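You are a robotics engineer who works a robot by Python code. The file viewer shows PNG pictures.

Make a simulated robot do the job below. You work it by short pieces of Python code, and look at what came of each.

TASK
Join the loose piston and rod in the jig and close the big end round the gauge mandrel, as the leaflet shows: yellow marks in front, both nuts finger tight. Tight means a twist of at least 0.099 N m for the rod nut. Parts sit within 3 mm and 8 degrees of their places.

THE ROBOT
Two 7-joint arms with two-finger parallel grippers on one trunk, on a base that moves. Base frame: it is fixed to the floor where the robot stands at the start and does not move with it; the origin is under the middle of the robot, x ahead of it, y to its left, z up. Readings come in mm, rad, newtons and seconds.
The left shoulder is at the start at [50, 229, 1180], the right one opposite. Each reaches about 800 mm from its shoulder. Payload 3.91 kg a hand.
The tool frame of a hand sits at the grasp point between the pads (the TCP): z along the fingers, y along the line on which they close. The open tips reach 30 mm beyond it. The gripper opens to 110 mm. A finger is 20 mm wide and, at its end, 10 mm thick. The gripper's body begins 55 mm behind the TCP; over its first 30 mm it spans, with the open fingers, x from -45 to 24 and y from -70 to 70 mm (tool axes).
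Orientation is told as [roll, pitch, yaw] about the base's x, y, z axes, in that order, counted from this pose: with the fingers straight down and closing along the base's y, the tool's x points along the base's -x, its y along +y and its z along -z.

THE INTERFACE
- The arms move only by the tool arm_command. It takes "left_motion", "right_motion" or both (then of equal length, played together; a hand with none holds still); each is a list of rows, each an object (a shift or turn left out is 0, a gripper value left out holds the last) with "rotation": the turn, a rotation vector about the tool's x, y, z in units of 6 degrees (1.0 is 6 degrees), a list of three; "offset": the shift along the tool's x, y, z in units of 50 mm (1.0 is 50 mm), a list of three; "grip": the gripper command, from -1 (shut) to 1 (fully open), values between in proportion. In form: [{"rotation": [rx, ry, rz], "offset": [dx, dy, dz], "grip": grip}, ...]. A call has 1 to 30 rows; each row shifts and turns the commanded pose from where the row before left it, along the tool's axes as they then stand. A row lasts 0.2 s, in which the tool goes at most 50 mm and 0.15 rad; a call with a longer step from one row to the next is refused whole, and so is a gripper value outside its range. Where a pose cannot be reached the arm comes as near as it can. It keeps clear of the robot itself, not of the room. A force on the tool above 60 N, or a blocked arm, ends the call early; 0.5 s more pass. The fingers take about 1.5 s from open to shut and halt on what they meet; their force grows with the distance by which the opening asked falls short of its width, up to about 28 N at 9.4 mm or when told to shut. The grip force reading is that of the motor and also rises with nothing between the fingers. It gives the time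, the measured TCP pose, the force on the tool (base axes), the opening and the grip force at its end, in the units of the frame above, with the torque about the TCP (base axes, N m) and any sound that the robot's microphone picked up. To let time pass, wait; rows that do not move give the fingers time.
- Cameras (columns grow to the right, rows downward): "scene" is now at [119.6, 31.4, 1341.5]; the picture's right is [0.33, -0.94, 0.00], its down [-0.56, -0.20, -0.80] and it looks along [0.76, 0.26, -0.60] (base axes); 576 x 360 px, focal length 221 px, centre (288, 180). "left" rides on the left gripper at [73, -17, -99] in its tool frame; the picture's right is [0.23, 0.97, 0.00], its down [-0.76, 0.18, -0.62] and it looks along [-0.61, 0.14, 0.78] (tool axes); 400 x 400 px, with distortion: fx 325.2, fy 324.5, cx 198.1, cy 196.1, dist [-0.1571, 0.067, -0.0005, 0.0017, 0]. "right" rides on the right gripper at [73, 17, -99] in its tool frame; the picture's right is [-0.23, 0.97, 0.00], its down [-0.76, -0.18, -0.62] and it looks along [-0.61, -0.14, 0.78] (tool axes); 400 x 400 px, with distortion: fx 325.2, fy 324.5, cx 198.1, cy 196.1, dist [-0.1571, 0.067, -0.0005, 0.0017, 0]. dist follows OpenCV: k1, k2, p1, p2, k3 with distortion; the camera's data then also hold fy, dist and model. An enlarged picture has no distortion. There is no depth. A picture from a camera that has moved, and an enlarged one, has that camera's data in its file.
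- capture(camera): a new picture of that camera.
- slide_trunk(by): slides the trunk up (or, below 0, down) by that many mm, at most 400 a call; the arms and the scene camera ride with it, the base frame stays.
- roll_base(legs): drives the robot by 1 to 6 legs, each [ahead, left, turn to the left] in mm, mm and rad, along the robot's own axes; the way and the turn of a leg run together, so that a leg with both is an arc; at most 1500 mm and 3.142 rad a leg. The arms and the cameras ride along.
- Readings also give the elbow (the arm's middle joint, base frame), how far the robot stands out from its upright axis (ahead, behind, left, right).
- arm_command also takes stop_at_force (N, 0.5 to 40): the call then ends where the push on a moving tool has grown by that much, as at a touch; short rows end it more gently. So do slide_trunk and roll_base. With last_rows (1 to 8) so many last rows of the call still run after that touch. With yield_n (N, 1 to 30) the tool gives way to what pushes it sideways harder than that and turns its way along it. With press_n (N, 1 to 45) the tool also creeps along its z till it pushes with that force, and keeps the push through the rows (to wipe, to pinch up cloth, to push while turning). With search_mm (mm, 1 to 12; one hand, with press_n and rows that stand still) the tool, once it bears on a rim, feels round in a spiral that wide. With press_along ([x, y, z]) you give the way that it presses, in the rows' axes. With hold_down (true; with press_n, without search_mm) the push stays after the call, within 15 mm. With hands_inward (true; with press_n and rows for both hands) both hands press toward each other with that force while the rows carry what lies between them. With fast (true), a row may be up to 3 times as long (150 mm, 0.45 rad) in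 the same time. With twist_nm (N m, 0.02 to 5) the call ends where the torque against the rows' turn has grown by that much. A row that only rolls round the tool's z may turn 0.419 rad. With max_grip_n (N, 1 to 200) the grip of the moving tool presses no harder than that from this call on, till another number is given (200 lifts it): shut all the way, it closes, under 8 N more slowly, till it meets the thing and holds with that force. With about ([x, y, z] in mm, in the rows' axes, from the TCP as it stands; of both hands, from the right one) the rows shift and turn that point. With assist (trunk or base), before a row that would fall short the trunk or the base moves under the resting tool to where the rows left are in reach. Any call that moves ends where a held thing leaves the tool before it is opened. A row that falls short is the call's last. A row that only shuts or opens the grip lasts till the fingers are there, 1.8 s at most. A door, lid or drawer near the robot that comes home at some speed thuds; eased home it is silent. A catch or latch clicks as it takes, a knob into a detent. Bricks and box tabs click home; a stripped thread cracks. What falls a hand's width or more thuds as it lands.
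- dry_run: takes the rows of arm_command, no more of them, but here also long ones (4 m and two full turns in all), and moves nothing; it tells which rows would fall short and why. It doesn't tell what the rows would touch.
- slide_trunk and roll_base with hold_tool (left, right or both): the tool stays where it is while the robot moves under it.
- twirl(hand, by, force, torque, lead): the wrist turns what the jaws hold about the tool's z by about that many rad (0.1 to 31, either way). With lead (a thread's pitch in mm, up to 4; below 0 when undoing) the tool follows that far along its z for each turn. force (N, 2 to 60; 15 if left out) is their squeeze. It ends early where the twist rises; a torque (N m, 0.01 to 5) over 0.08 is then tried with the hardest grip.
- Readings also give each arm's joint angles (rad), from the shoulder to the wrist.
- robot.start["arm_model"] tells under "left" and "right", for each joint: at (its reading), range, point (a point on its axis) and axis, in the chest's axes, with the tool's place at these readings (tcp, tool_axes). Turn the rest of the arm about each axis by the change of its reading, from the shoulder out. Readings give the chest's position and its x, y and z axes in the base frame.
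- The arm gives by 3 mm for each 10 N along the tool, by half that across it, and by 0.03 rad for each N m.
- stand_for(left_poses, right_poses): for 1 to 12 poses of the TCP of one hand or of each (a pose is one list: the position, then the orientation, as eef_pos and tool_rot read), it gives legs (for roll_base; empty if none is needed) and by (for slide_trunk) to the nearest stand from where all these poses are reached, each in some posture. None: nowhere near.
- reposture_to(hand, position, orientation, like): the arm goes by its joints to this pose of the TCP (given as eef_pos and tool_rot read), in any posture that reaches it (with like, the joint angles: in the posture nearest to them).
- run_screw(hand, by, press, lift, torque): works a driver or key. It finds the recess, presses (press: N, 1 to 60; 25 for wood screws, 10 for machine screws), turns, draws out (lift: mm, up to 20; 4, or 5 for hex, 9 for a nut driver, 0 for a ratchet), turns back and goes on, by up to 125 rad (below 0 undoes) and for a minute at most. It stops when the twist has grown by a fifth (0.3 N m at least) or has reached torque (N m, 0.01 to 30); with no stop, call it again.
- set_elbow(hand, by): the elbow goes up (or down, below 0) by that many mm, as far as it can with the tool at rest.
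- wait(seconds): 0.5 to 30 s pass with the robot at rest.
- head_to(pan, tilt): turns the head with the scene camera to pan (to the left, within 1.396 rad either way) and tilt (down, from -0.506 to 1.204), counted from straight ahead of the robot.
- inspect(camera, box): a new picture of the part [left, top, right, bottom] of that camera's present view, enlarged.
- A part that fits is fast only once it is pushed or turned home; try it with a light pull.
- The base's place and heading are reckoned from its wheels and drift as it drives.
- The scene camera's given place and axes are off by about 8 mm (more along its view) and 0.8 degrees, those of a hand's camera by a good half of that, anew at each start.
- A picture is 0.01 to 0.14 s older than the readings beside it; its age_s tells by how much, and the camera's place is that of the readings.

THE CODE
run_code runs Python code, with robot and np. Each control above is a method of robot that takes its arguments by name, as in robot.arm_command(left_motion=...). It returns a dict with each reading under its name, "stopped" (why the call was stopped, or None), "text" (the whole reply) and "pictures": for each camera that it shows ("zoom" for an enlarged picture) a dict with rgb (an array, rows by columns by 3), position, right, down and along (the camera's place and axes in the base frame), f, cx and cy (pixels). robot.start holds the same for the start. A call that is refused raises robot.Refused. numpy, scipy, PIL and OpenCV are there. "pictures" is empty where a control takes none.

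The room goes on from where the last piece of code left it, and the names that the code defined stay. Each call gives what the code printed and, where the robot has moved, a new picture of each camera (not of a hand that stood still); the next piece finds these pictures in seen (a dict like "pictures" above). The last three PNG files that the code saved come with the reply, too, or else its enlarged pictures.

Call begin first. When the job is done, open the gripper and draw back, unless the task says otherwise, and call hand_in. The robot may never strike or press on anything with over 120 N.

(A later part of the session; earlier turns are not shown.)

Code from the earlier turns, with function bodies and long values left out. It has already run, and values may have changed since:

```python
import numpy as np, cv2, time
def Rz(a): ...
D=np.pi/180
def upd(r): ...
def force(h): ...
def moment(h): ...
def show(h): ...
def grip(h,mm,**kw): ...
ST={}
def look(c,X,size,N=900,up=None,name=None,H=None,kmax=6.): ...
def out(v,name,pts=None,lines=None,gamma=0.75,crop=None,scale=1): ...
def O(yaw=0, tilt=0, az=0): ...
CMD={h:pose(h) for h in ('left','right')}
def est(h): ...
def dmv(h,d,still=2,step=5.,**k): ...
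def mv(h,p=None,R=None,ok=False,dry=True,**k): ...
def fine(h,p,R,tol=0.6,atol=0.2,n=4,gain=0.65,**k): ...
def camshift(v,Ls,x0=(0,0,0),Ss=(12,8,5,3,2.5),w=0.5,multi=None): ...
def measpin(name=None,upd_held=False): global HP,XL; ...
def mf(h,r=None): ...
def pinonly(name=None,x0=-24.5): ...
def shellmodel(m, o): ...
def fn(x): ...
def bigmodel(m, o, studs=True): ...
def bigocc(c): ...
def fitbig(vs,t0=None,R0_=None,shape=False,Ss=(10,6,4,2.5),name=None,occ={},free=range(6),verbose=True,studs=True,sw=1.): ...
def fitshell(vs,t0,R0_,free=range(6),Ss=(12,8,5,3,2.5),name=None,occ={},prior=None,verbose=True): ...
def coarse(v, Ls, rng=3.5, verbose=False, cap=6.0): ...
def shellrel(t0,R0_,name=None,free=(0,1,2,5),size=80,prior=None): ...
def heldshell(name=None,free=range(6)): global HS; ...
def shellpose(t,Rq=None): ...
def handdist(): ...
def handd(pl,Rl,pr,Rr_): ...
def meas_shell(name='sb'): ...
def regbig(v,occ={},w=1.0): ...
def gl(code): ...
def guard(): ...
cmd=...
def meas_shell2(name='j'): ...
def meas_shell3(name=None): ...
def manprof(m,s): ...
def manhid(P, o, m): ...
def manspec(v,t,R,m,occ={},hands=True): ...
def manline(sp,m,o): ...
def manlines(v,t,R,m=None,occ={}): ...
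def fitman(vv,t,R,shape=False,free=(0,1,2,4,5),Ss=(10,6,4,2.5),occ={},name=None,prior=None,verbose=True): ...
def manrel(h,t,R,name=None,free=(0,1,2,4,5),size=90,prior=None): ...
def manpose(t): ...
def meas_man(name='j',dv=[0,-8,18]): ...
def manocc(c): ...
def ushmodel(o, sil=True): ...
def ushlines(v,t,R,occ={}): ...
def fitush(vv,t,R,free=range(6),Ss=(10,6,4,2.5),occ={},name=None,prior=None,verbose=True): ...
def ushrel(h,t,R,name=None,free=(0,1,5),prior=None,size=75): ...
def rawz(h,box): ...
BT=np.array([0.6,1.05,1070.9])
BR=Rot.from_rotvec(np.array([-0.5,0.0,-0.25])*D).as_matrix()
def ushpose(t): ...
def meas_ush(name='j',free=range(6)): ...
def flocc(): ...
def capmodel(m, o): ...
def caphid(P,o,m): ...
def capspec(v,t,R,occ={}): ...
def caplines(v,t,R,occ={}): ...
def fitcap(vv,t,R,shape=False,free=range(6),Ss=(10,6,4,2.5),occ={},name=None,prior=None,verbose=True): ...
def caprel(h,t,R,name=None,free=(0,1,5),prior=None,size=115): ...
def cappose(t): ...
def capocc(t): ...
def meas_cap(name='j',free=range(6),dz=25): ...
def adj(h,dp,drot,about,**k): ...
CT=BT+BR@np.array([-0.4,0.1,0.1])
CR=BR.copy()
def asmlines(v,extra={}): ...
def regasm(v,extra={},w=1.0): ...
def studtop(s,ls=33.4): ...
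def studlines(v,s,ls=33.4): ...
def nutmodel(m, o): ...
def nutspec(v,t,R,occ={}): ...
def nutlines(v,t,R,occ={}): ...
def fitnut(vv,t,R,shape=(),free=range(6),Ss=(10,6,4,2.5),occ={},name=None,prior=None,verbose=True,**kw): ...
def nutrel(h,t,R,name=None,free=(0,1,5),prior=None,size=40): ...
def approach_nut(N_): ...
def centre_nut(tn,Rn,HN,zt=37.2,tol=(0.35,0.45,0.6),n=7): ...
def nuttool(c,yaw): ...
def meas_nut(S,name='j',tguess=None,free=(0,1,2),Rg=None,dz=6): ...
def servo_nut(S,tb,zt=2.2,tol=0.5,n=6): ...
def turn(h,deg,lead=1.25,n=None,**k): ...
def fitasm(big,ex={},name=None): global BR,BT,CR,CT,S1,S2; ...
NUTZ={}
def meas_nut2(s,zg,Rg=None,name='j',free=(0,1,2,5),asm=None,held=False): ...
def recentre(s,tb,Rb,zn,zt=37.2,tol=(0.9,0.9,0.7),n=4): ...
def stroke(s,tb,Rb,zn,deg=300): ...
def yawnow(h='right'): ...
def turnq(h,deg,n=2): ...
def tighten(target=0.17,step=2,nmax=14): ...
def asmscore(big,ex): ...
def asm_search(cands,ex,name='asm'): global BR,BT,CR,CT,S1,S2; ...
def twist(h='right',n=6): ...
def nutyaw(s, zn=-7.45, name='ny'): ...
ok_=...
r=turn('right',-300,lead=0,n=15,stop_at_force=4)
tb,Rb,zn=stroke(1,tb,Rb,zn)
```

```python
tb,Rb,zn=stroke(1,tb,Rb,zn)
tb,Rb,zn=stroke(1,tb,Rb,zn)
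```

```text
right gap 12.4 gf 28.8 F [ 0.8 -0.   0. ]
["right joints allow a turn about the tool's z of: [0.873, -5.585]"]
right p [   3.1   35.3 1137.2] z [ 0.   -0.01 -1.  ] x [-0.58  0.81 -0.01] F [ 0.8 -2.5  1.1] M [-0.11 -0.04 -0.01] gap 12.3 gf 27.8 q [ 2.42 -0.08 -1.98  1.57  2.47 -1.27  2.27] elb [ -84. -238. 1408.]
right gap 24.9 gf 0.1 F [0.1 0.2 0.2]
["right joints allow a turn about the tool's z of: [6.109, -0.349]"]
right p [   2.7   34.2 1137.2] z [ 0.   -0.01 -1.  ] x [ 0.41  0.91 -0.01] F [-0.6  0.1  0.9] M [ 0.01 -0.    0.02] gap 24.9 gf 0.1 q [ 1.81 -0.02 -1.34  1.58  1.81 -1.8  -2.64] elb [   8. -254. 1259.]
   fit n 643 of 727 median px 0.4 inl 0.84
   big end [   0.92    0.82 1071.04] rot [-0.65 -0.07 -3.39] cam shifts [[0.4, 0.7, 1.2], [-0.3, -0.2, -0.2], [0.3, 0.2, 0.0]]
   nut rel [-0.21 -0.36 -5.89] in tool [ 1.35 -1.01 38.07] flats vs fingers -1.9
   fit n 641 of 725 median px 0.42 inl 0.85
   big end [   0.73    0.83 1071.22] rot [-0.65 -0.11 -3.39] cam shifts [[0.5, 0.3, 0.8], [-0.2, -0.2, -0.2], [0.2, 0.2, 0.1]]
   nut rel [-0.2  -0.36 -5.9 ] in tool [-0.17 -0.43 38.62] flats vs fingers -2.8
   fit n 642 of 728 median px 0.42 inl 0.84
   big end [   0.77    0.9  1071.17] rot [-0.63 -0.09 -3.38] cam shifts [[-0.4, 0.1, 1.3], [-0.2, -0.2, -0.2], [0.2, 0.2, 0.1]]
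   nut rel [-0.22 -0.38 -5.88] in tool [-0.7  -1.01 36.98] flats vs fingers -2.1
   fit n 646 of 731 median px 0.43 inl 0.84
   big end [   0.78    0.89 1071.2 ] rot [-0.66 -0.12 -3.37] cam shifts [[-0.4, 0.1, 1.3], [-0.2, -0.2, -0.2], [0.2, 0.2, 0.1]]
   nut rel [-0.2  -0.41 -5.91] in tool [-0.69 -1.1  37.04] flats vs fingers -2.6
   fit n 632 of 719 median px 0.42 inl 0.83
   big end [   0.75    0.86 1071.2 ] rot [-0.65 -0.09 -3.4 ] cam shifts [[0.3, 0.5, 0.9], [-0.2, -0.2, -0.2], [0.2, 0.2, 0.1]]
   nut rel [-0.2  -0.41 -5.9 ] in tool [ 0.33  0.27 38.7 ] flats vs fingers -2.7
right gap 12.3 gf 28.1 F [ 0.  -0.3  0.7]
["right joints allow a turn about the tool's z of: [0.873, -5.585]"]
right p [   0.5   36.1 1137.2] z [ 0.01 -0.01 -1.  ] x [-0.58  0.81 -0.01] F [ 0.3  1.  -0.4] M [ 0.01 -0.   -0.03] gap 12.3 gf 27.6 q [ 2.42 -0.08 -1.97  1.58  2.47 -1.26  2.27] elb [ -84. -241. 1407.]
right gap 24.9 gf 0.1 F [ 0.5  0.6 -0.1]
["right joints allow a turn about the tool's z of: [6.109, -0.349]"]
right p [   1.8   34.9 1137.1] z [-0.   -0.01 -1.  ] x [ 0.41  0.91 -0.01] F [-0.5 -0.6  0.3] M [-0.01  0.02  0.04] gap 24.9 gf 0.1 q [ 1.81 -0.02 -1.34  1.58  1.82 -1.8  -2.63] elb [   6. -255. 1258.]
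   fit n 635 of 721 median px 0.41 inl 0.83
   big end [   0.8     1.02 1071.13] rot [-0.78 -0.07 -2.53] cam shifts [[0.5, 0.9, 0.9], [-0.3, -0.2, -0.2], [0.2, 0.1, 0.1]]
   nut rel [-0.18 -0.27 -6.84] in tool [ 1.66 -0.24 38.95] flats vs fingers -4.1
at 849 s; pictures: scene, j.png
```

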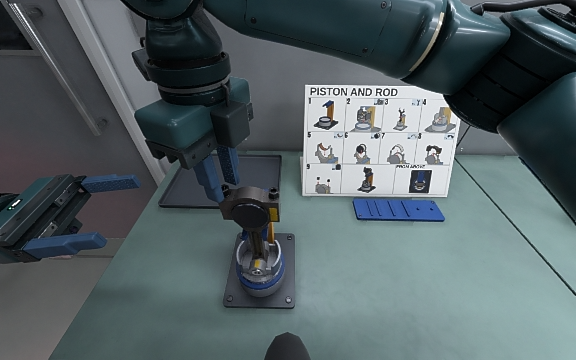

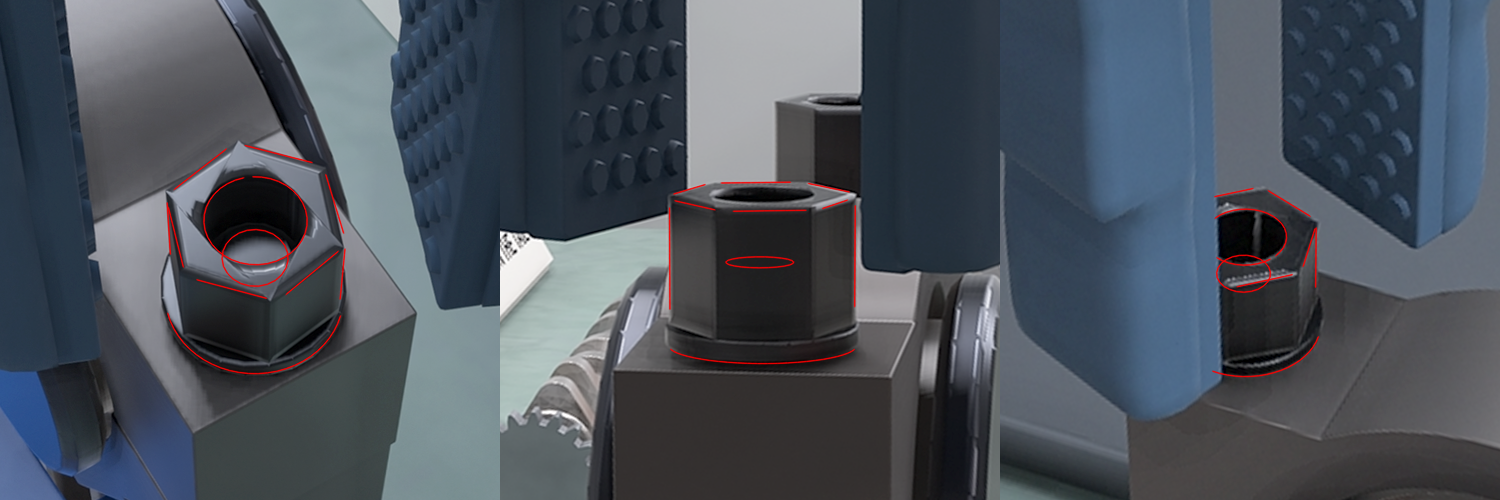

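```python
tb,Rb,zn=recentre(1,tb,Rb,zn,zt=37.0,tol=(1.0,1.0,0.7),n=5)
grip('right',0)
M0=twist(n=4); ya=yawnow(); tot=0
for k in range(4):
    y0=yawnow(); r=turn('right',75,n=25,twist_nm=0.12); tot+=(y0-yawnow()+90)%360-90; print('yaw',yawnow(),'total',tot)
    if r['stopped']: break
twist(n=3)
tb,Rb,zn=meas_nut2(1,-7.6,None,asm='asm')
```

```text
fit n 609 of 698 median px 0.41 inl 0.86
   big end [   0.68    1.14 1071.11] rot [-0.8  -0.12 -2.53] cam shifts [[1.5, 0.2, 1.1], [-0.3, -0.2, -0.2], [0.2, 0.2, 0.1]]
   nut rel [-0.18 -0.33 -6.84] in tool [-0.12  0.81 37.12] flats vs fingers -3.8
right gap 12.2 gf 27.5 F [ 0.3 -0.2 -0.1]
   Mz 0.005 +- 0.008 [0.02, 0.01, -0.02, 0.01] F [ 0.2 -0.5 -0.2] gap 12.2
["right joints allow a turn about the tool's z of: [4.887, -1.571]"]
right p [   2.1   36.3 1136. ] z [ 0.   -0.01 -1.  ] x [ 0.99 -0.16  0.  ] F [-1.6 -1.3 -3. ] M [-0.04  0.03  0.  ] gap 12.2 gf 27.8 q [ 1.9  -0.   -1.44  1.58  1.9  -1.7  -1.35] elb [  -0. -261. 1282.]
yaw 170.74308912458415 total 74.88558382359861
["right joints allow a turn about the tool's z of: [3.491, -2.967]"]
right p [   2.1   36.8 1135.9] z [ 0.   -0.01 -1.  ] x [ 0.1  -0.99  0.01] F [-0.3 -2.4 -2. ] M [-0.04  0.04  0.04] gap 12.2 gf 27.6 q [ 2.02  0.   -1.57  1.57  2.02 -1.58 -0.09] elb [ -14. -258. 1317.]
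yaw 95.7895922021687 total 149.83908074601405
["right joints allow a turn about the tool's z of: [2.269, -4.189]"]
right p [   2.2   36.7 1136.1] z [-0.   -0.01 -1.  ] x [-0.94 -0.35  0.01] F [-0.5 -3.3 -0.8] M [-0.05 -0.02  0.03] gap 12.2 gf 27.9 q [ 2.18 -0.01 -1.73  1.57  2.19 -1.45  1.14] elb [ -38. -258. 1356.]
yaw 20.56023370149161 total 225.06843924669116
   > stopped in row 12 (right hand): the torque grew by the amount asked; the commanded pose is now the measured one
STOPPED stopped in row 12 (right hand): the torque grew by the amount asked; the commanded pose is now the measured one
STOPPED stopped in row 12 (right hand): the torque grew by the amount asked; the commanded pose is now the measured one
["right joints allow a turn about the tool's z of: [1.745, -4.887]", 'stopped in row 12 (right hand): the torque grew by the amount asked; the commanded pose is now the measured one']
right p [   2.4   36.6 1136.4] z [-0.   -0.01 -1.  ] x [-0.98  0.2   0.  ] F [ 0.3 -0.6  0.1] M [-0.03  0.02  0.06] gap 12.2 gf 28.4 q [ 2.27 -0.03 -1.83  1.57  2.29 -1.37  1.64] elb [ -52. -254. 1375.]
yaw -11.4681070463214 total 257.0967799945042
   Mz 0.027 +- 0.005 [0.02, 0.04, 0.02] F [0.  0.4 0.6] gap 12.2
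   fit n 693 of 790 median px 0.33 inl 0.85
   big end [   0.67    0.84 1071.37] rot [-0.87 -0.2  -4.14] cam shifts [[0.6, -0.6, -0.7], [-0.5, 0.0, -0.1], [0.4, 0.0, 0.2]]
   nut rel [-0.26 -0.43 -7.4 ] in tool [-0.83 -0.57 38.66] flats vs fingers -0.5
at 877 s; pictures: scene, right, asm.png, j.png
```

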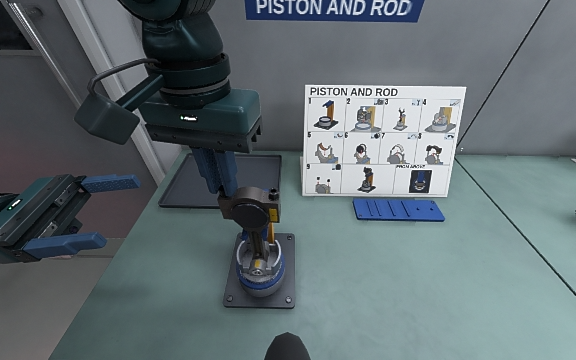

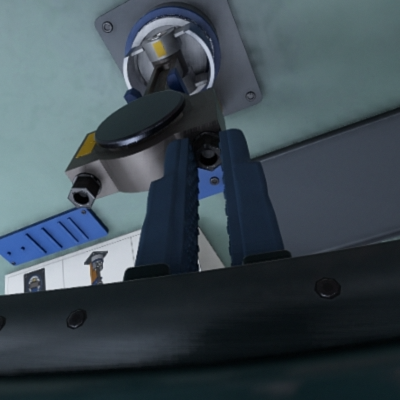

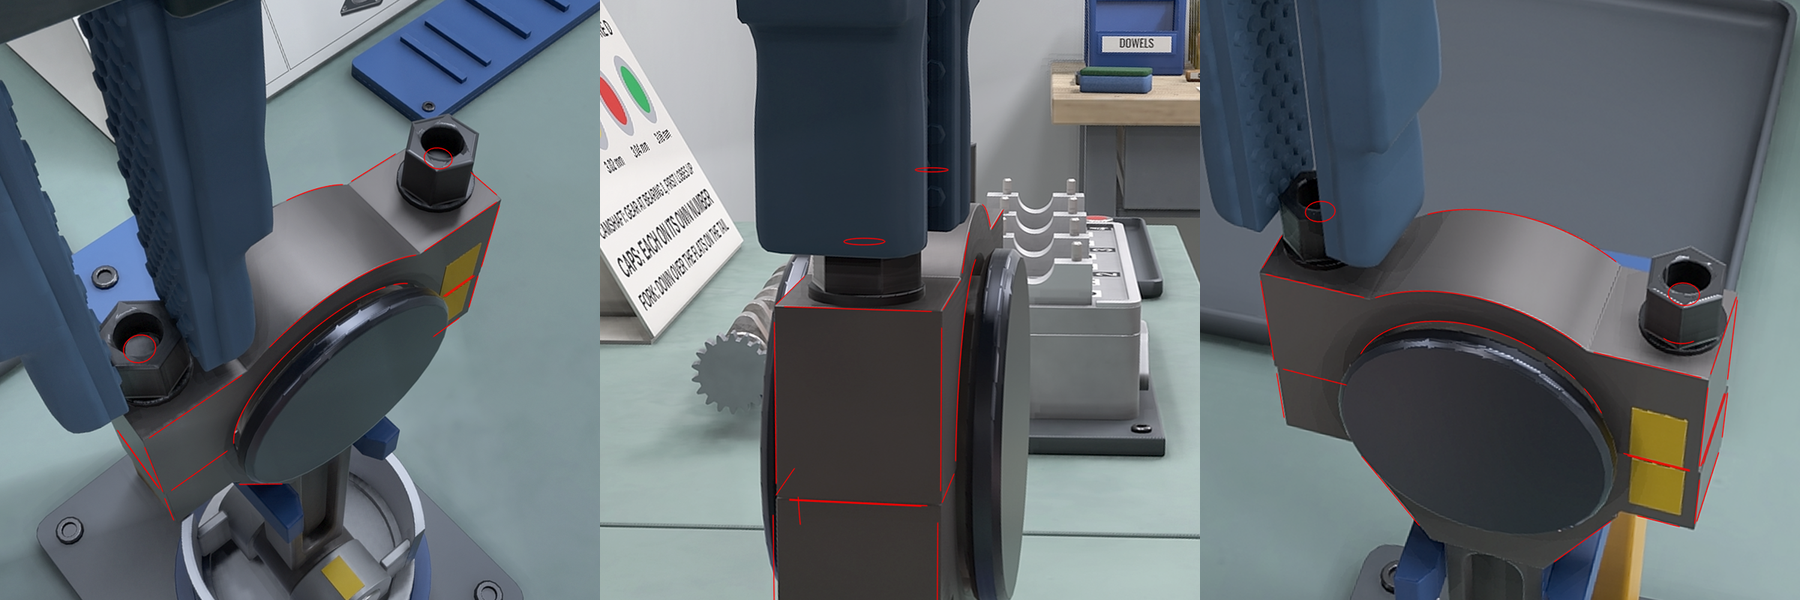

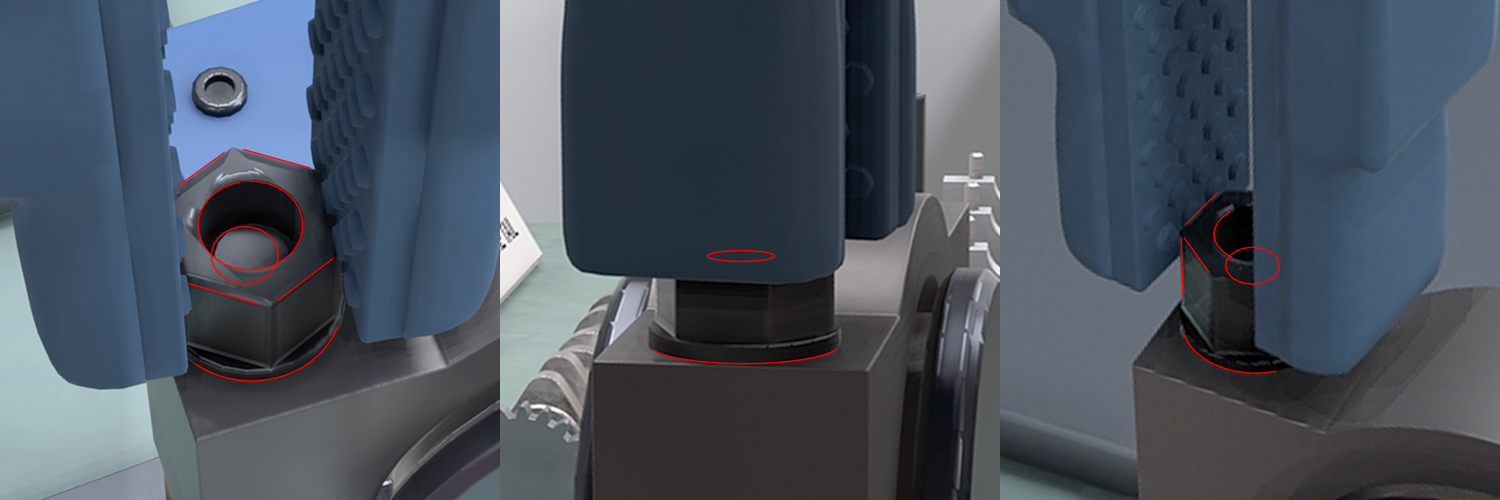

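```python
grip('right',22)
r=turn('right',-120,lead=0,n=8,stop_at_force=4)
Rb=nutyaw(1)
tb,Rb,zn=meas_nut2(1,-7.45,Rb,name=None)
tb,Rb,zn=recentre(1,tb,Rb,zn,zt=35.4,tol=(1.0,1.0,0.8))
grip('right',0,max_grip_n=200)
M0=twist(n=4); y0=yawnow()
r=turn('right',42,lead=0,n=14,twist_nm=0.18); print('turned',y0-yawnow())
twist(n=3)
Rb=nutyaw(1)
```

```text
right gap 22.3 gf 0.1 F [-0.3  0.1 -0.3]
["right joints allow a turn about the tool's z of: [3.84, -2.793]"]
right p [   0.6   36.4 1134.9] z [-0.01 -0.01 -1.  ] x [ 0.32 -0.95  0.01] F [0.1 0.9 0.6] M [0.02 0.04 0.  ] gap 22.3 gf 0.0 q [ 1.99  0.   -1.53  1.57  2.   -1.62 -0.31] elb [ -12. -261. 1308.]
   nut corners at 55.1 to the rod; flats vs fingers -2.1; score 0.79
   fit n 567 of 671 median px 0.35 inl 0.85
   big end [   0.96    0.9  1071.25] rot [-0.87 -0.12 -4.15] cam shifts [[0.8, -0.2, 0.8], [-0.4, -0.1, -0.2], [0.3, 0.1, 0.1]]
   nut rel [-0.12 -0.47 -7.41] in tool [ 0.87 -1.99 37.05] flats vs fingers -1.6
   fit n 553 of 665 median px 0.35 inl 0.84
   big end [   0.93    0.9  1071.25] rot [-0.88 -0.09 -4.15] cam shifts [[0.5, 0.3, 0.3], [-0.4, -0.1, -0.2], [0.4, 0.1, 0.2]]
   nut rel [-0.13 -0.49 -7.43] in tool [-0.04 -0.52 36.14] flats vs fingers -1.4
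right gap 12.3 gf 28.5 F [-0.3 -0.7 -0.2]
   Mz 0.062 +- 0.007 [0.06, 0.04, 0.08, 0.07] F [-0.2  0.1 -0.1] gap 12.5
   > stopped in row 9 (right hand): the torque grew by the amount asked; the commanded pose is now the measured one
STOPPED stopped in row 9 (right hand): the torque grew by the amount asked; the commanded pose is now the measured one
STOPPED stopped in row 9 (right hand): the torque grew by the amount asked; the commanded pose is now the measured one
["right joints allow a turn about the tool's z of: [3.316, -3.142]", 'stopped in row 9 (right hand): the torque grew by the amount asked; the commanded pose is now the measured one']
right p [   2.1   36.2 1133. ] z [-0.   -0.01 -1.  ] x [-0.1  -0.99  0.01] F [-1.2 -0.4 -0.1] M [-0.03 -0.    0.1 ] gap 12.4 gf 28.2 q [ 2.04  0.   -1.59  1.58  2.04 -1.57  0.1 ] elb [ -15. -263. 1316.]
turned 24.35070629306
   Mz 0.083 +- 0.011 [0.07, 0.07, 0.11] F [ 0.7 -0.3 -0.2] gap 12.3
   nut corners at 30.5 to the rod; flats vs fingers -1.9; score 0.73
at 890 s; pictures: scene, right, ny.png
```

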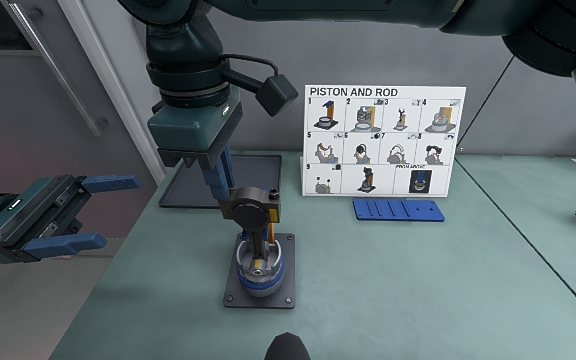

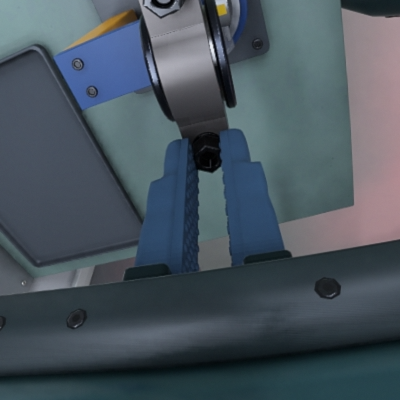

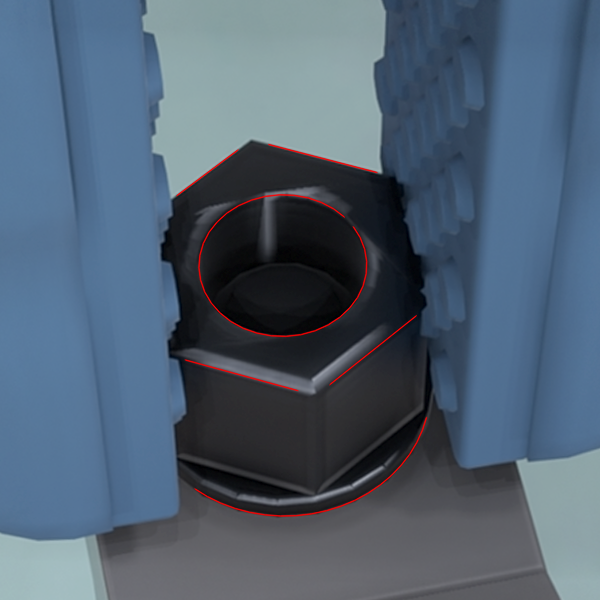

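```python
def firm(s,deg=8):
    y0=yawnow()
    r=cmd('right',[{'rotation':[0,0,deg/12]}]*2); CMD['right']=(CMD['right'][0],CMD['right'][1]@Rz(deg*D))
    print(r['stopped'],'M',moment('right'),'turned',round(y0-yawnow(),1),'gap',ST['right_finger_gap'],[l for l in r['text'].split('\n') if not l.startswith(('left_','right_','time_s','trunk','robot x','stands','chest','head','left j','right j'))])
    twist(n=3)
    meas_nut2(s,-7.45,None,name=None,free=(0,1,2))
    return nutyaw(s)
Rb=firm(1)
```

```text
None M [0.   0.05 0.27] turned 7.8 gap 12.4 []
   Mz 0.130 +- 0.012 [0.16, 0.12, 0.11] F [-0.4  0.1  0.6] gap 12.4
   fit n 563 of 704 median px 0.36 inl 0.87
   big end [   0.68    0.85 1071.25] rot [-0.91 -0.22 -4.35] cam shifts [[0.7, -0.2, 0.4], [-0.4, -0.1, -0.3], [0.3, 0.1, 0.2]]
   nut rel [-0.32 -0.41 -7.4 ] in tool [ 0.07 -0.8  35.85] flats vs fingers 0.0
   nut corners at 23.0 to the rod; flats vs fingers -2.2; score 0.78
at 893 s; pictures: scene, right, ny.png
```

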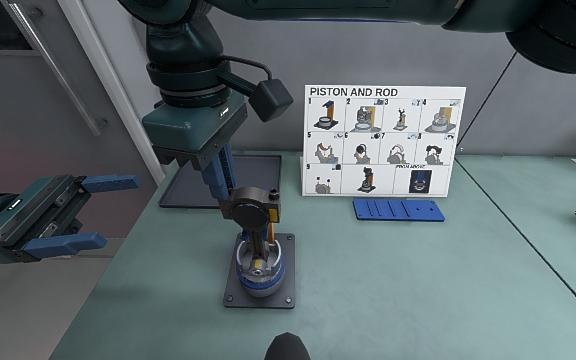

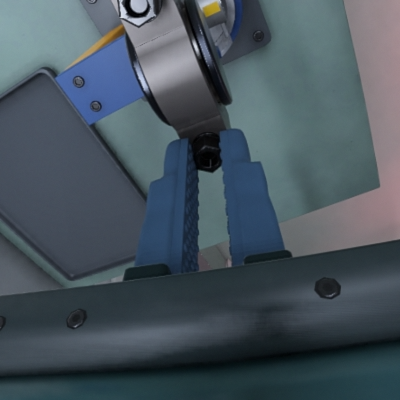

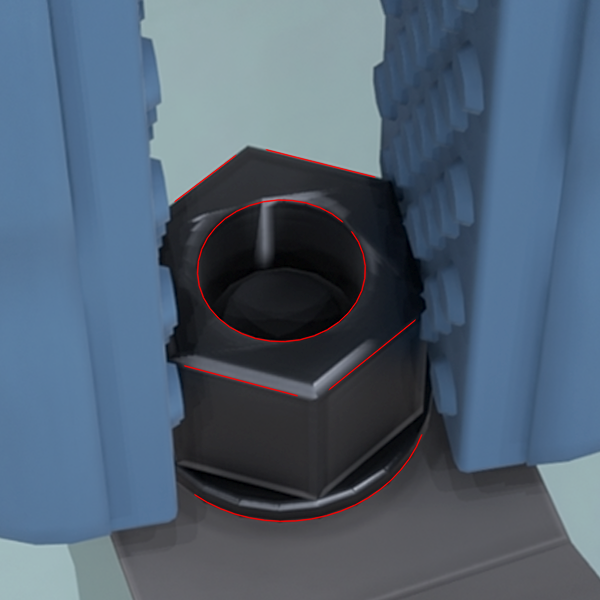

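```python
Rb=firm(1,5)
```

```text
None M [ 0.01 -0.04  0.23] turned 4.8 gap 12.7 []
   Mz 0.120 +- 0.000 [0.12, 0.12, 0.12] F [-0.5  0.4 -0.8] gap 12.6
   fit n 572 of 705 median px 0.35 inl 0.88
   big end [   0.58    0.8  1071.26] rot [-0.89 -0.22 -4.39] cam shifts [[0.4, -0.0, 0.5], [-0.3, -0.0, -0.2], [0.3, 0.0, 0.2]]
   nut rel [-0.31 -0.46 -7.4 ] in tool [-0.1  -0.48 35.92] flats vs fingers 0.0
   nut corners at 21.0 to the rod; flats vs fingers -5.2; score 0.81
at 895 s; pictures: scene, right, ny.png
```

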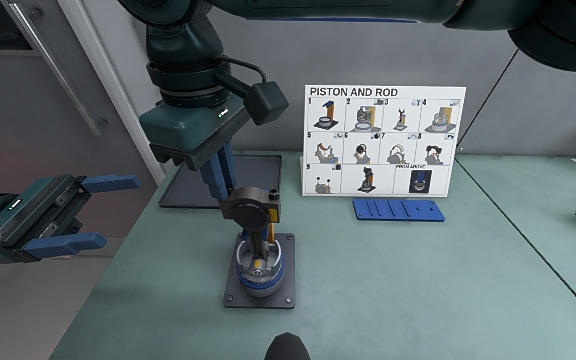

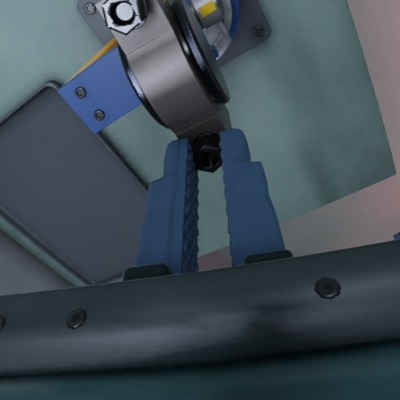

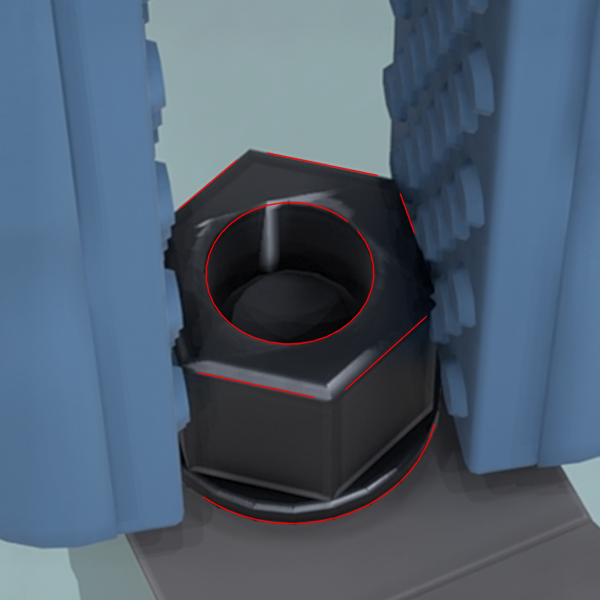

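```python
NUTZ[1]=-7.45
grip('right',24)
dmv('right',[0,0,25],step=10,stop_at_force=5)
Rb2=nutyaw(1,name='ny2')
c=studtop(-1)+BR@np.array([0,0,-7.45]); Rg=BR@O(129,0)
mv('right',c+[0,0,60],Rg,step=20)
fine('right',c+[0,0,50],Rg,) 
Rb1=nutyaw(-1)
mv('right',CMD['right'][0]+[0,0,-12],None,step=4,stop_at_force=3)
tb,Rb,zn=meas_nut2(-1,-7.45,Rb1,name='j')
```

```text
right gap 23.9 gf 0.1 F [-0.3 -1.2 -0.3]
   nut corners at 21.5 to the rod; flats vs fingers -5.7; score 0.79
right p [  -2.4  -31.1 1157.1] err [-0.3  1.6 -0.6] rerr [ 0.19 -0.1  -0.29] F [-0.  -0.4  0.2] M [-0.01 -0.02  0.01] gap 23.9 q [ 1.97  0.21 -1.45  1.76  2.   -1.7  -0.56] elb [  -8. -325. 1303.]
right fine 4 at [  -2.13  -31.4  1148.58] err [-0.02  1.29  0.85] rerr [-0.13  0.2  -0.2 ] F [-0.2 -0.6 -0.5] q [ 1.96  0.21 -1.46  1.77  1.98 -1.7  -0.56]
   nut corners at 9.6 to the rod; flats vs fingers -0.8; score 0.85
right p [  -3.1  -31.9 1138.1] err [-0.9 -0.5  1.5] rerr [0.02 0.04 0.02] F [ 0.2 -0.  -0.5] M [0.03 0.01 0.02] gap 23.9 q [ 1.94  0.22 -1.47  1.79  1.96 -1.68 -0.55] elb [  -7. -326. 1292.]
   fit n 634 of 697 median px 0.31 inl 0.88
   big end [   0.54    0.84 1071.28] rot [-0.64 -0.16 -4.22] cam shifts [[0.3, 0.4, -0.3], [-0.4, -0.1, -0.1], [0.4, 0.1, 0.1]]
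   nut rel [-0.14  0.19 -7.3 ] in tool [-0.36 -1.3  39.79] flats vs fingers -3.8
at 903 s; pictures: scene, right, ny2.png, ny.png, j.png
```

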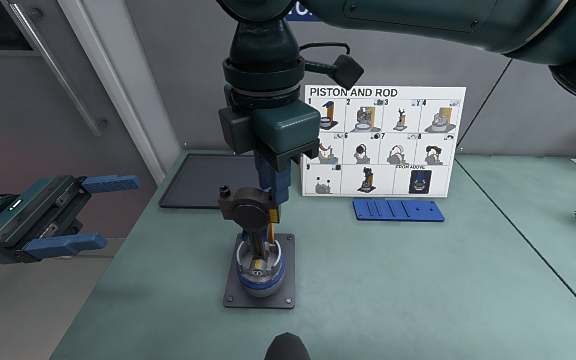

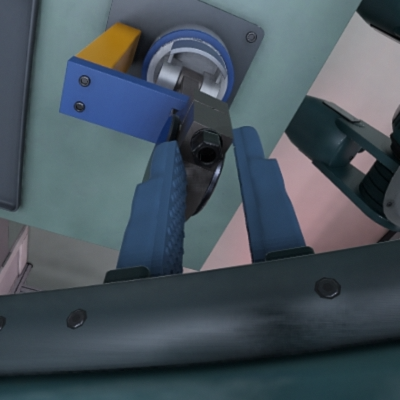

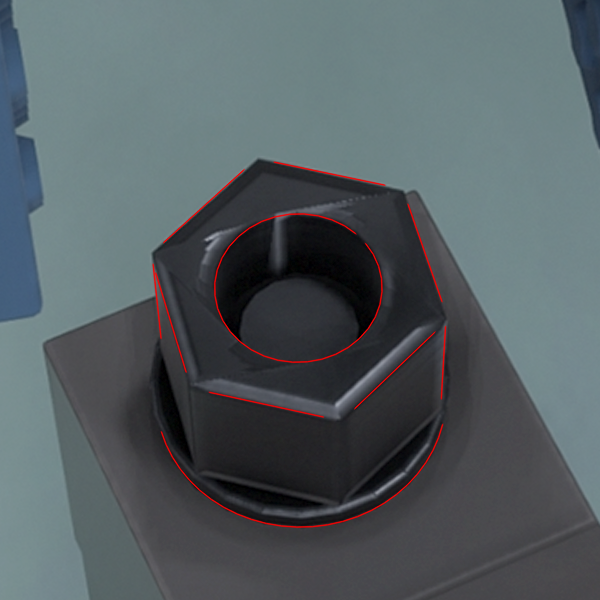

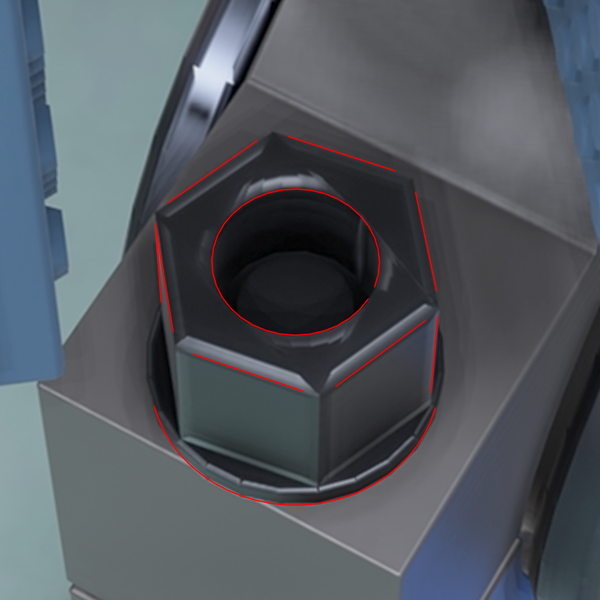

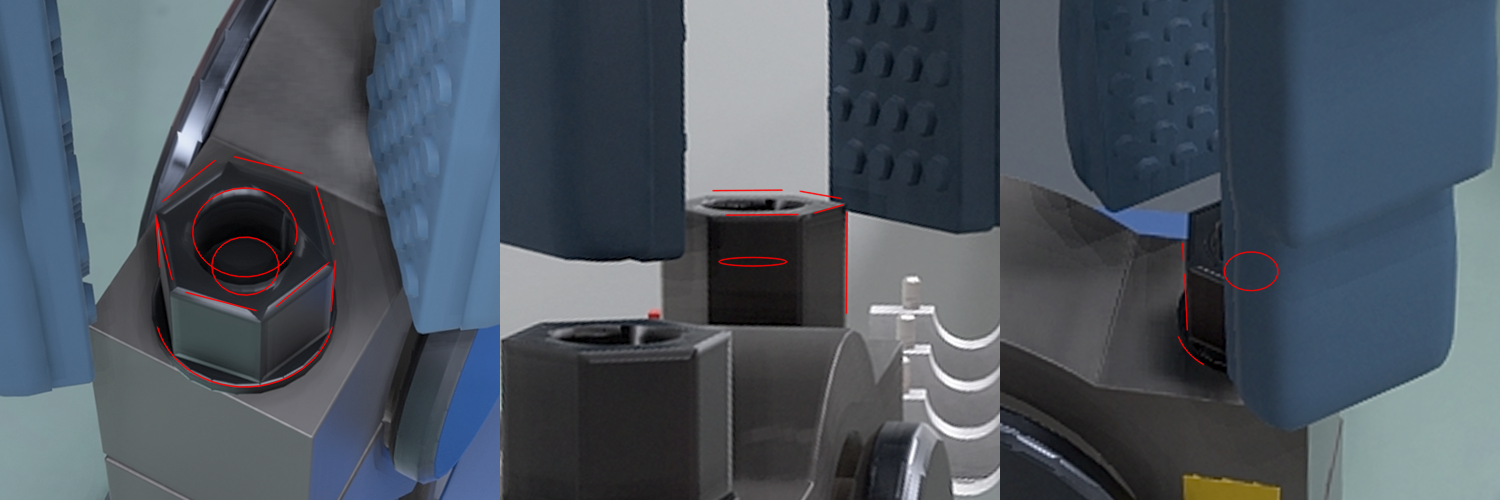

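```python
tb,Rb,zn=recentre(-1,tb,Rb1,-7.45,zt=35.8,tol=(1.0,1.0,0.8))
grip('right',0,max_grip_n=200)
M0=twist(n=3); y0=yawnow()
r=turn('right',15,lead=0,n=5,twist_nm=0.18); print('turned',y0-yawnow())
twist(n=2)
grip('right',24)
dmv('right',[0,0,25],step=10,stop_at_force=5)
tb,Rb,zn=meas_nut2(-1,-7.45,Rb,name=None,asm='asm')
Rb1=nutyaw(-1)
```

```text
fit n 634 of 694 median px 0.32 inl 0.84
   big end [   0.56    0.86 1071.33] rot [-0.64 -0.18 -4.22] cam shifts [[-0.2, -0.2, -0.7], [-0.4, -0.1, -0.0], [0.4, 0.1, 0.1]]
   nut rel [-0.21  0.15 -7.34] in tool [ 0.5   1.3  37.44] flats vs fingers -3.5
   fit n 618 of 684 median px 0.32 inl 0.87
   big end [   0.7     0.82 1071.12] rot [-0.64 -0.14 -4.19] cam shifts [[0.7, -0.5, 0.0], [-0.5, -0.1, 0.0], [0.5, 0.2, -0.0]]
   nut rel [ 0.03 -0.23 -7.8 ] in tool [ 2.12  0.11 36.18] flats vs fingers -1.9
   fit n 610 of 676 median px 0.32 inl 0.86
   big end [   0.73    0.85 1071.07] rot [-0.61 -0.14 -4.18] cam shifts [[0.5, 0.4, -0.0], [-0.5, -0.1, 0.0], [0.5, 0.1, -0.0]]
   nut rel [-0.01 -0.2  -7.81] in tool [-1.24 -0.5  35.25] flats vs fingers 0.1
   fit n 613 of 678 median px 0.32 inl 0.86
   big end [   0.73    0.85 1071.09] rot [-0.6  -0.12 -4.18] cam shifts [[0.5, 0.4, 0.0], [-0.5, -0.1, 0.0], [0.5, 0.1, -0.0]]
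   nut rel [-0.01 -0.19 -7.8 ] in tool [-1.14 -0.55 35.22] flats vs fingers 0.1
right gap 12.4 gf 27.9 F [0.4 0.2 0. ]
   Mz -0.010 +- 0.008 [-0.02, 0.01, -0.02] F [ 0.2  0.4 -0.2] gap 12.1
   > stopped in row 3 (right hand): the torque grew by the amount asked; the commanded pose is now the measured one
STOPPED stopped in row 3 (right hand): the torque grew by the amount asked; the commanded pose is now the measured one
STOPPED stopped in row 3 (right hand): the torque grew by the amount asked; the commanded pose is now the measured one
["right joints allow a turn about the tool's z of: [4.189, -2.443]", 'stopped in row 3 (right hand): the torque grew by the amount asked; the commanded pose is now the measured one']
right p [  -2.   -31.4 1131.8] z [-0.   -0.02 -1.  ] x [ 0.53 -0.85  0.01] F [-0.1 -0.2  0.5] M [ 0.04 -0.08  0.08] gap 12.1 gf 27.6 q [ 1.95  0.22 -1.49  1.8   1.97 -1.66 -0.52] elb [  -4. -326. 1292.]
turned 2.2345354010102056
   Mz 0.060 +- 0.014 [0.04, 0.08] F [-0.8  1.4  0.2] gap 12.1
right gap 24.5 gf 0.1 F [-0.2  0.1  0.7]
   fit n 696 of 764 median px 0.29 inl 0.88
   big end [   0.87    0.78 1071.18] rot [-0.68 -0.11 -4.24] cam shifts [[-0.4, 0.0, -0.5], [-0.3, -0.0, -0.0], [0.3, 0.0, 0.1]]
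   nut rel [ 0.07 -0.2  -7.86] in tool [-1.05 -0.87 59.3 ] flats vs fingers -2.6
   nut corners at 9.1 to the rod; flats vs fingers -2.7; score 0.72
at 914 s; pictures: scene, right, asm.png, ny.png
```

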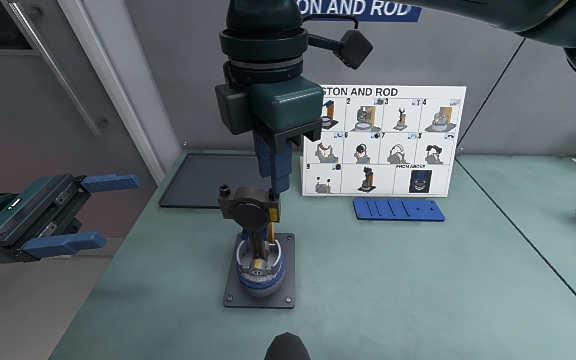

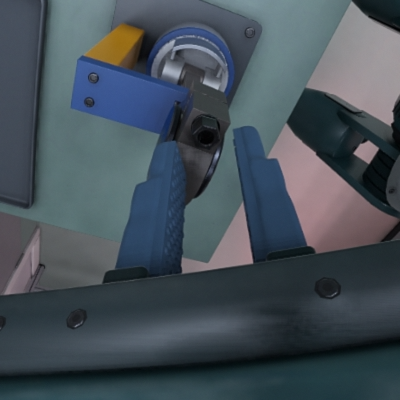

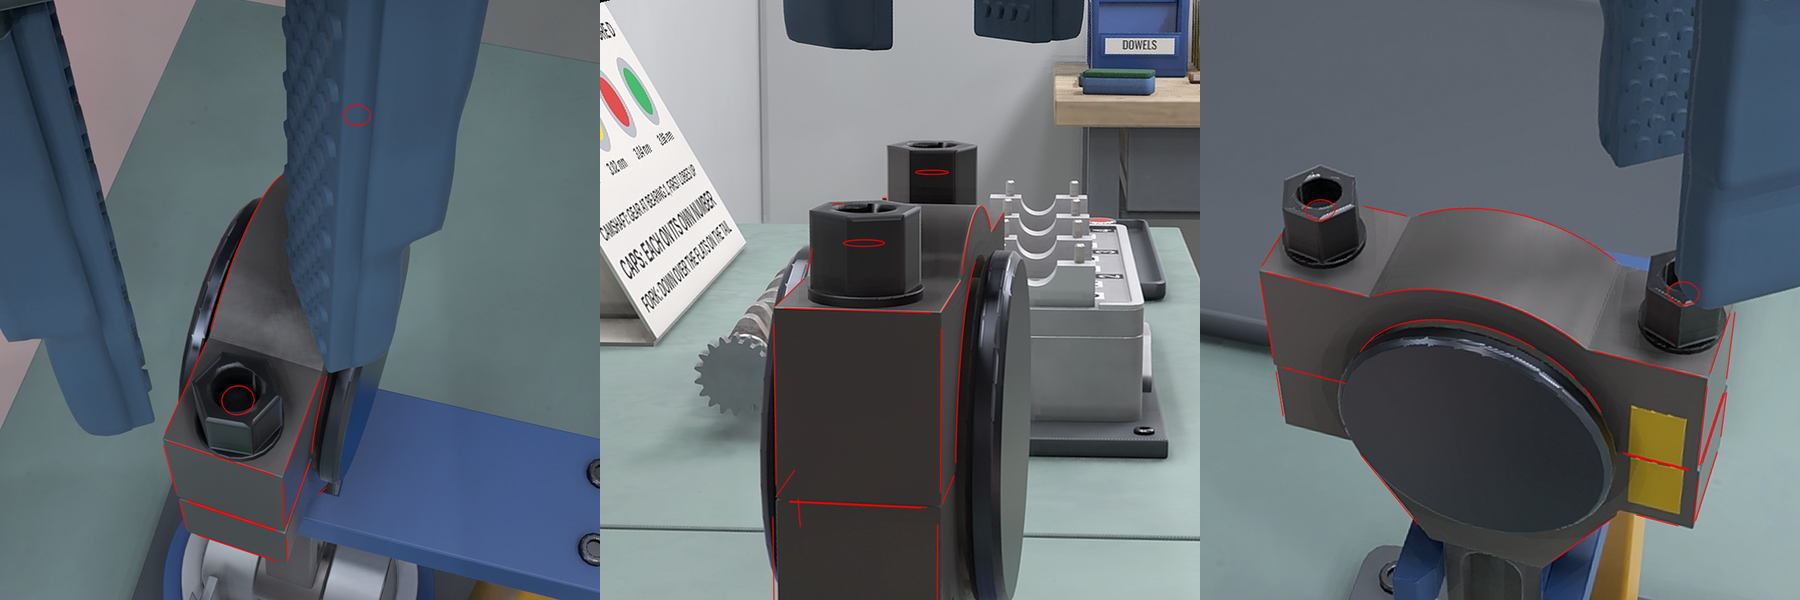

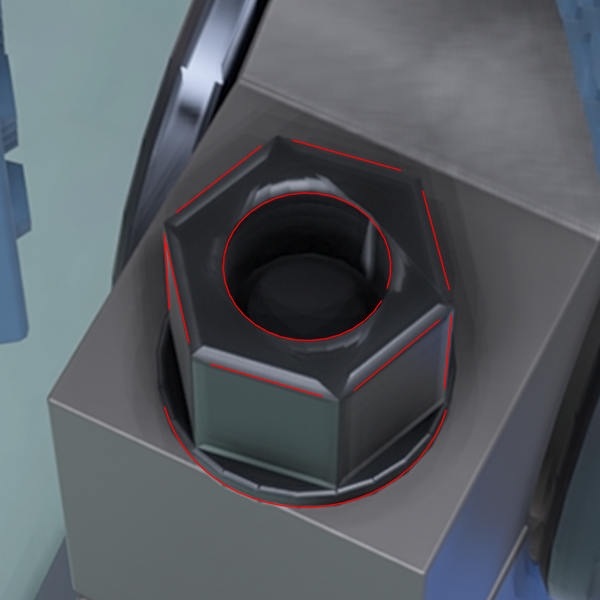

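```python
grip('right',40)
Rg=BR@O(90,0); pg=BT+BR@np.array([-0.3,0,58.3])
mv('right',pg+[0,0,25],Rg,step=15)
fine('right',pg+[0,0,15],Rg)
mv('right',CMD['right'][0]+[0,0,-15],None,step=4,stop_at_force=3)
def relcap():
    p,R=est('right'); t_,R_,H_=caprel('right',CT,CR,None,free=(0,1,5)); return H_[0]
for k in range(4):
    e=relcap()
    if abs(e[1])<0.7 and abs(e[0])<2 and abs(e[2]-58.3)<1.0: break
    dmv('right',CMD['right'][1]@(0.5*(e-[0,0,58.3])),step=1,stop_at_force=3)
out(look('left',BT+[0,0,25],90,N=700),'oL')
```

```text
right gap 40.1 gf 0.0 F [-0.7 -0.2 -0.4]
right p [   1.2    2.6 1154.4] err [ 0.7  1.1 -0.1] rerr [-0.11  0.25 -0.12] F [-0.1  0.   0.1] M [0.04 0.03 0.05] gap 40.1 q [ 2.04  0.11 -1.54  1.66  2.05 -1.63  0.08] elb [ -20. -294. 1320.]
right fine 4 at [  -0.03    1.27 1144.95] err [-0.52 -0.23  0.47] rerr [ 0.14 -0.1  -0.05] F [0.3 0.1 0.2] q [ 2.05  0.11 -1.56  1.68  2.05 -1.6   0.08]
right p [  -0.5    2.3 1131.3] err [-0.5  1.   1.4] rerr [ 0.01 -0.01 -0.  ] F [ 0.  -0.2 -0.2] M [ 0.01 -0.01 -0.01] gap 40.1 q [ 2.02  0.12 -1.57  1.7   2.02 -1.57  0.1 ] elb [ -11. -298. 1315.]
   coarse [-0.19  0.05 -0.  ] 1.96 0.97
   fit n 212 of 270 median px 0.4 inl 0.77
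   cap at [   0.28    0.89 1071.28] rot [-0.68 -0.11 -4.19] 
   tool at [  -0.2     1.23 1130.06] cap in tool [-0.21 -0.29 58.78] rot vs nominal [-0.08  0.17 -0.09]
at 921 s; pictures: scene, right, oL.png
```

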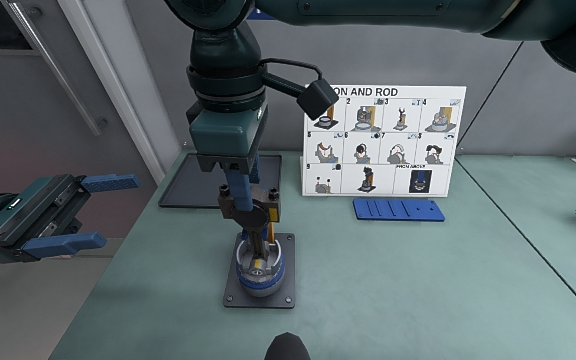

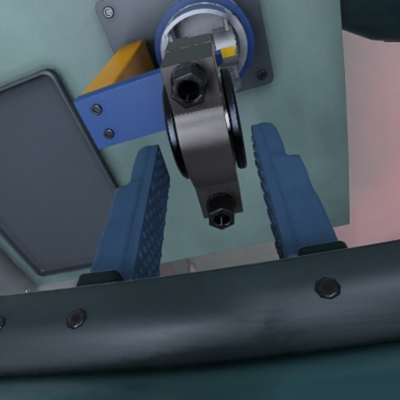

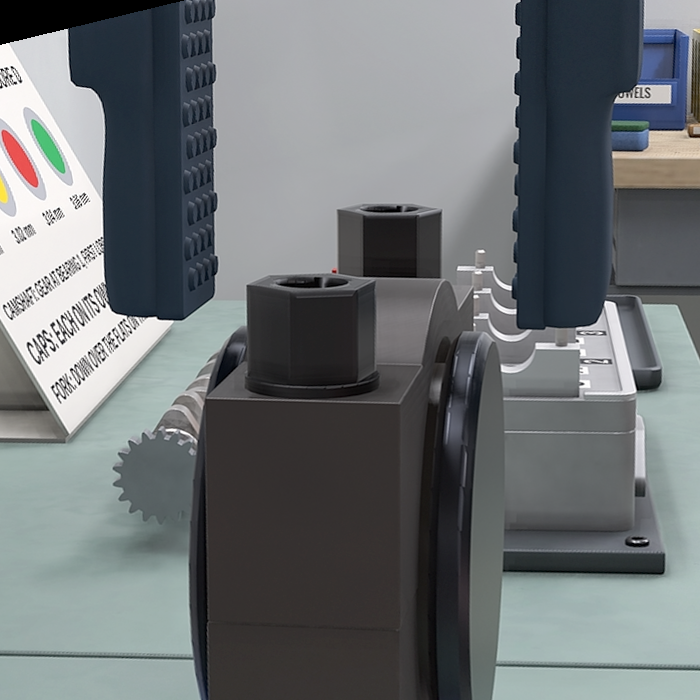

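```python
grip('right',27)
grip('right',0,max_grip_n=20); upd(robot.wait(seconds=0.5)); show('right')
r=turn('right',-4.5,lead=0,n=6,twist_nm=0.25)
grip('right',40,max_grip_n=200)
dmv('right',[0,0,30],step=10,stop_at_force=5)
grip('right',70)
ex={'nut%d'%k:('cyl',studtop(k)[0],studtop(k)[1],7,1097,1109) for k in (1,-1)}
big=asm_search([(np.array([0,0,0]),4.0),(np.array([0,0,0]),3.0),(np.array([-0.7,0,0]),3.5)],ex)
```

```text
right gap 27.2 gf 0.1 F [-0.8  0.6 -0.9]
right gap 21.8 gf 18.2 F [ 1.2 -0.9 -0.7]
right p [  -0.4    2.4 1131.6] z [ 0.   -0.01 -1.  ] x [-0.07 -1.    0.01] F [ 0.2 -0.7 -0.4] M [-0.01  0.01  0.01] gap 21.8 gf 17.7 q [ 2.02  0.12 -1.57  1.7   2.02 -1.57  0.1 ] elb [ -13. -296. 1319.]
["right joints allow a turn about the tool's z of: [3.491, -3.142]"]
right p [   1.6    1.  1130.8] z [ 0.   -0.01 -1.  ] x [ 0.   -1.    0.01] F [-1.5 -0.5 -0.4] M [-0.    0.03 -0.18] gap 21.8 gf 18.3 q [ 2.01  0.12 -1.56  1.7   2.01 -1.58  0.02] elb [  -9. -297. 1312.]
right gap 39.8 gf 0.0 F [-0.6 -0.   0.2]
right gap 69.8 gf 0.0 F [-0.7  0.7  0.2]
   fit n 711 of 807 median px 0.39 inl 0.81
   big end [   0.62    1.62 1071.33] rot [-1.07 -0.07 -0.12] cam shifts [[0.4, 0.8, -1.9], [-0.3, -0.1, -0.0], [0.3, 0.1, 0.2]]
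   score 0.675
   fit n 712 of 808 median px 0.39 inl 0.81
   big end [   0.61    1.63 1071.33] rot [-1.07 -0.07 -0.12] cam shifts [[0.4, 0.8, -1.9], [-0.3, -0.1, -0.0], [0.3, 0.1, 0.2]]
   score 0.67
   fit n 710 of 807 median px 0.38 inl 0.81
   big end [   0.61    1.62 1071.33] rot [-1.07 -0.07 -0.12] cam shifts [[0.4, 0.8, -1.9], [-0.3, -0.1, -0.0], [0.3, 0.1, 0.2]]
   score 0.672
at 928 s; pictures: scene, right, asm.png
```

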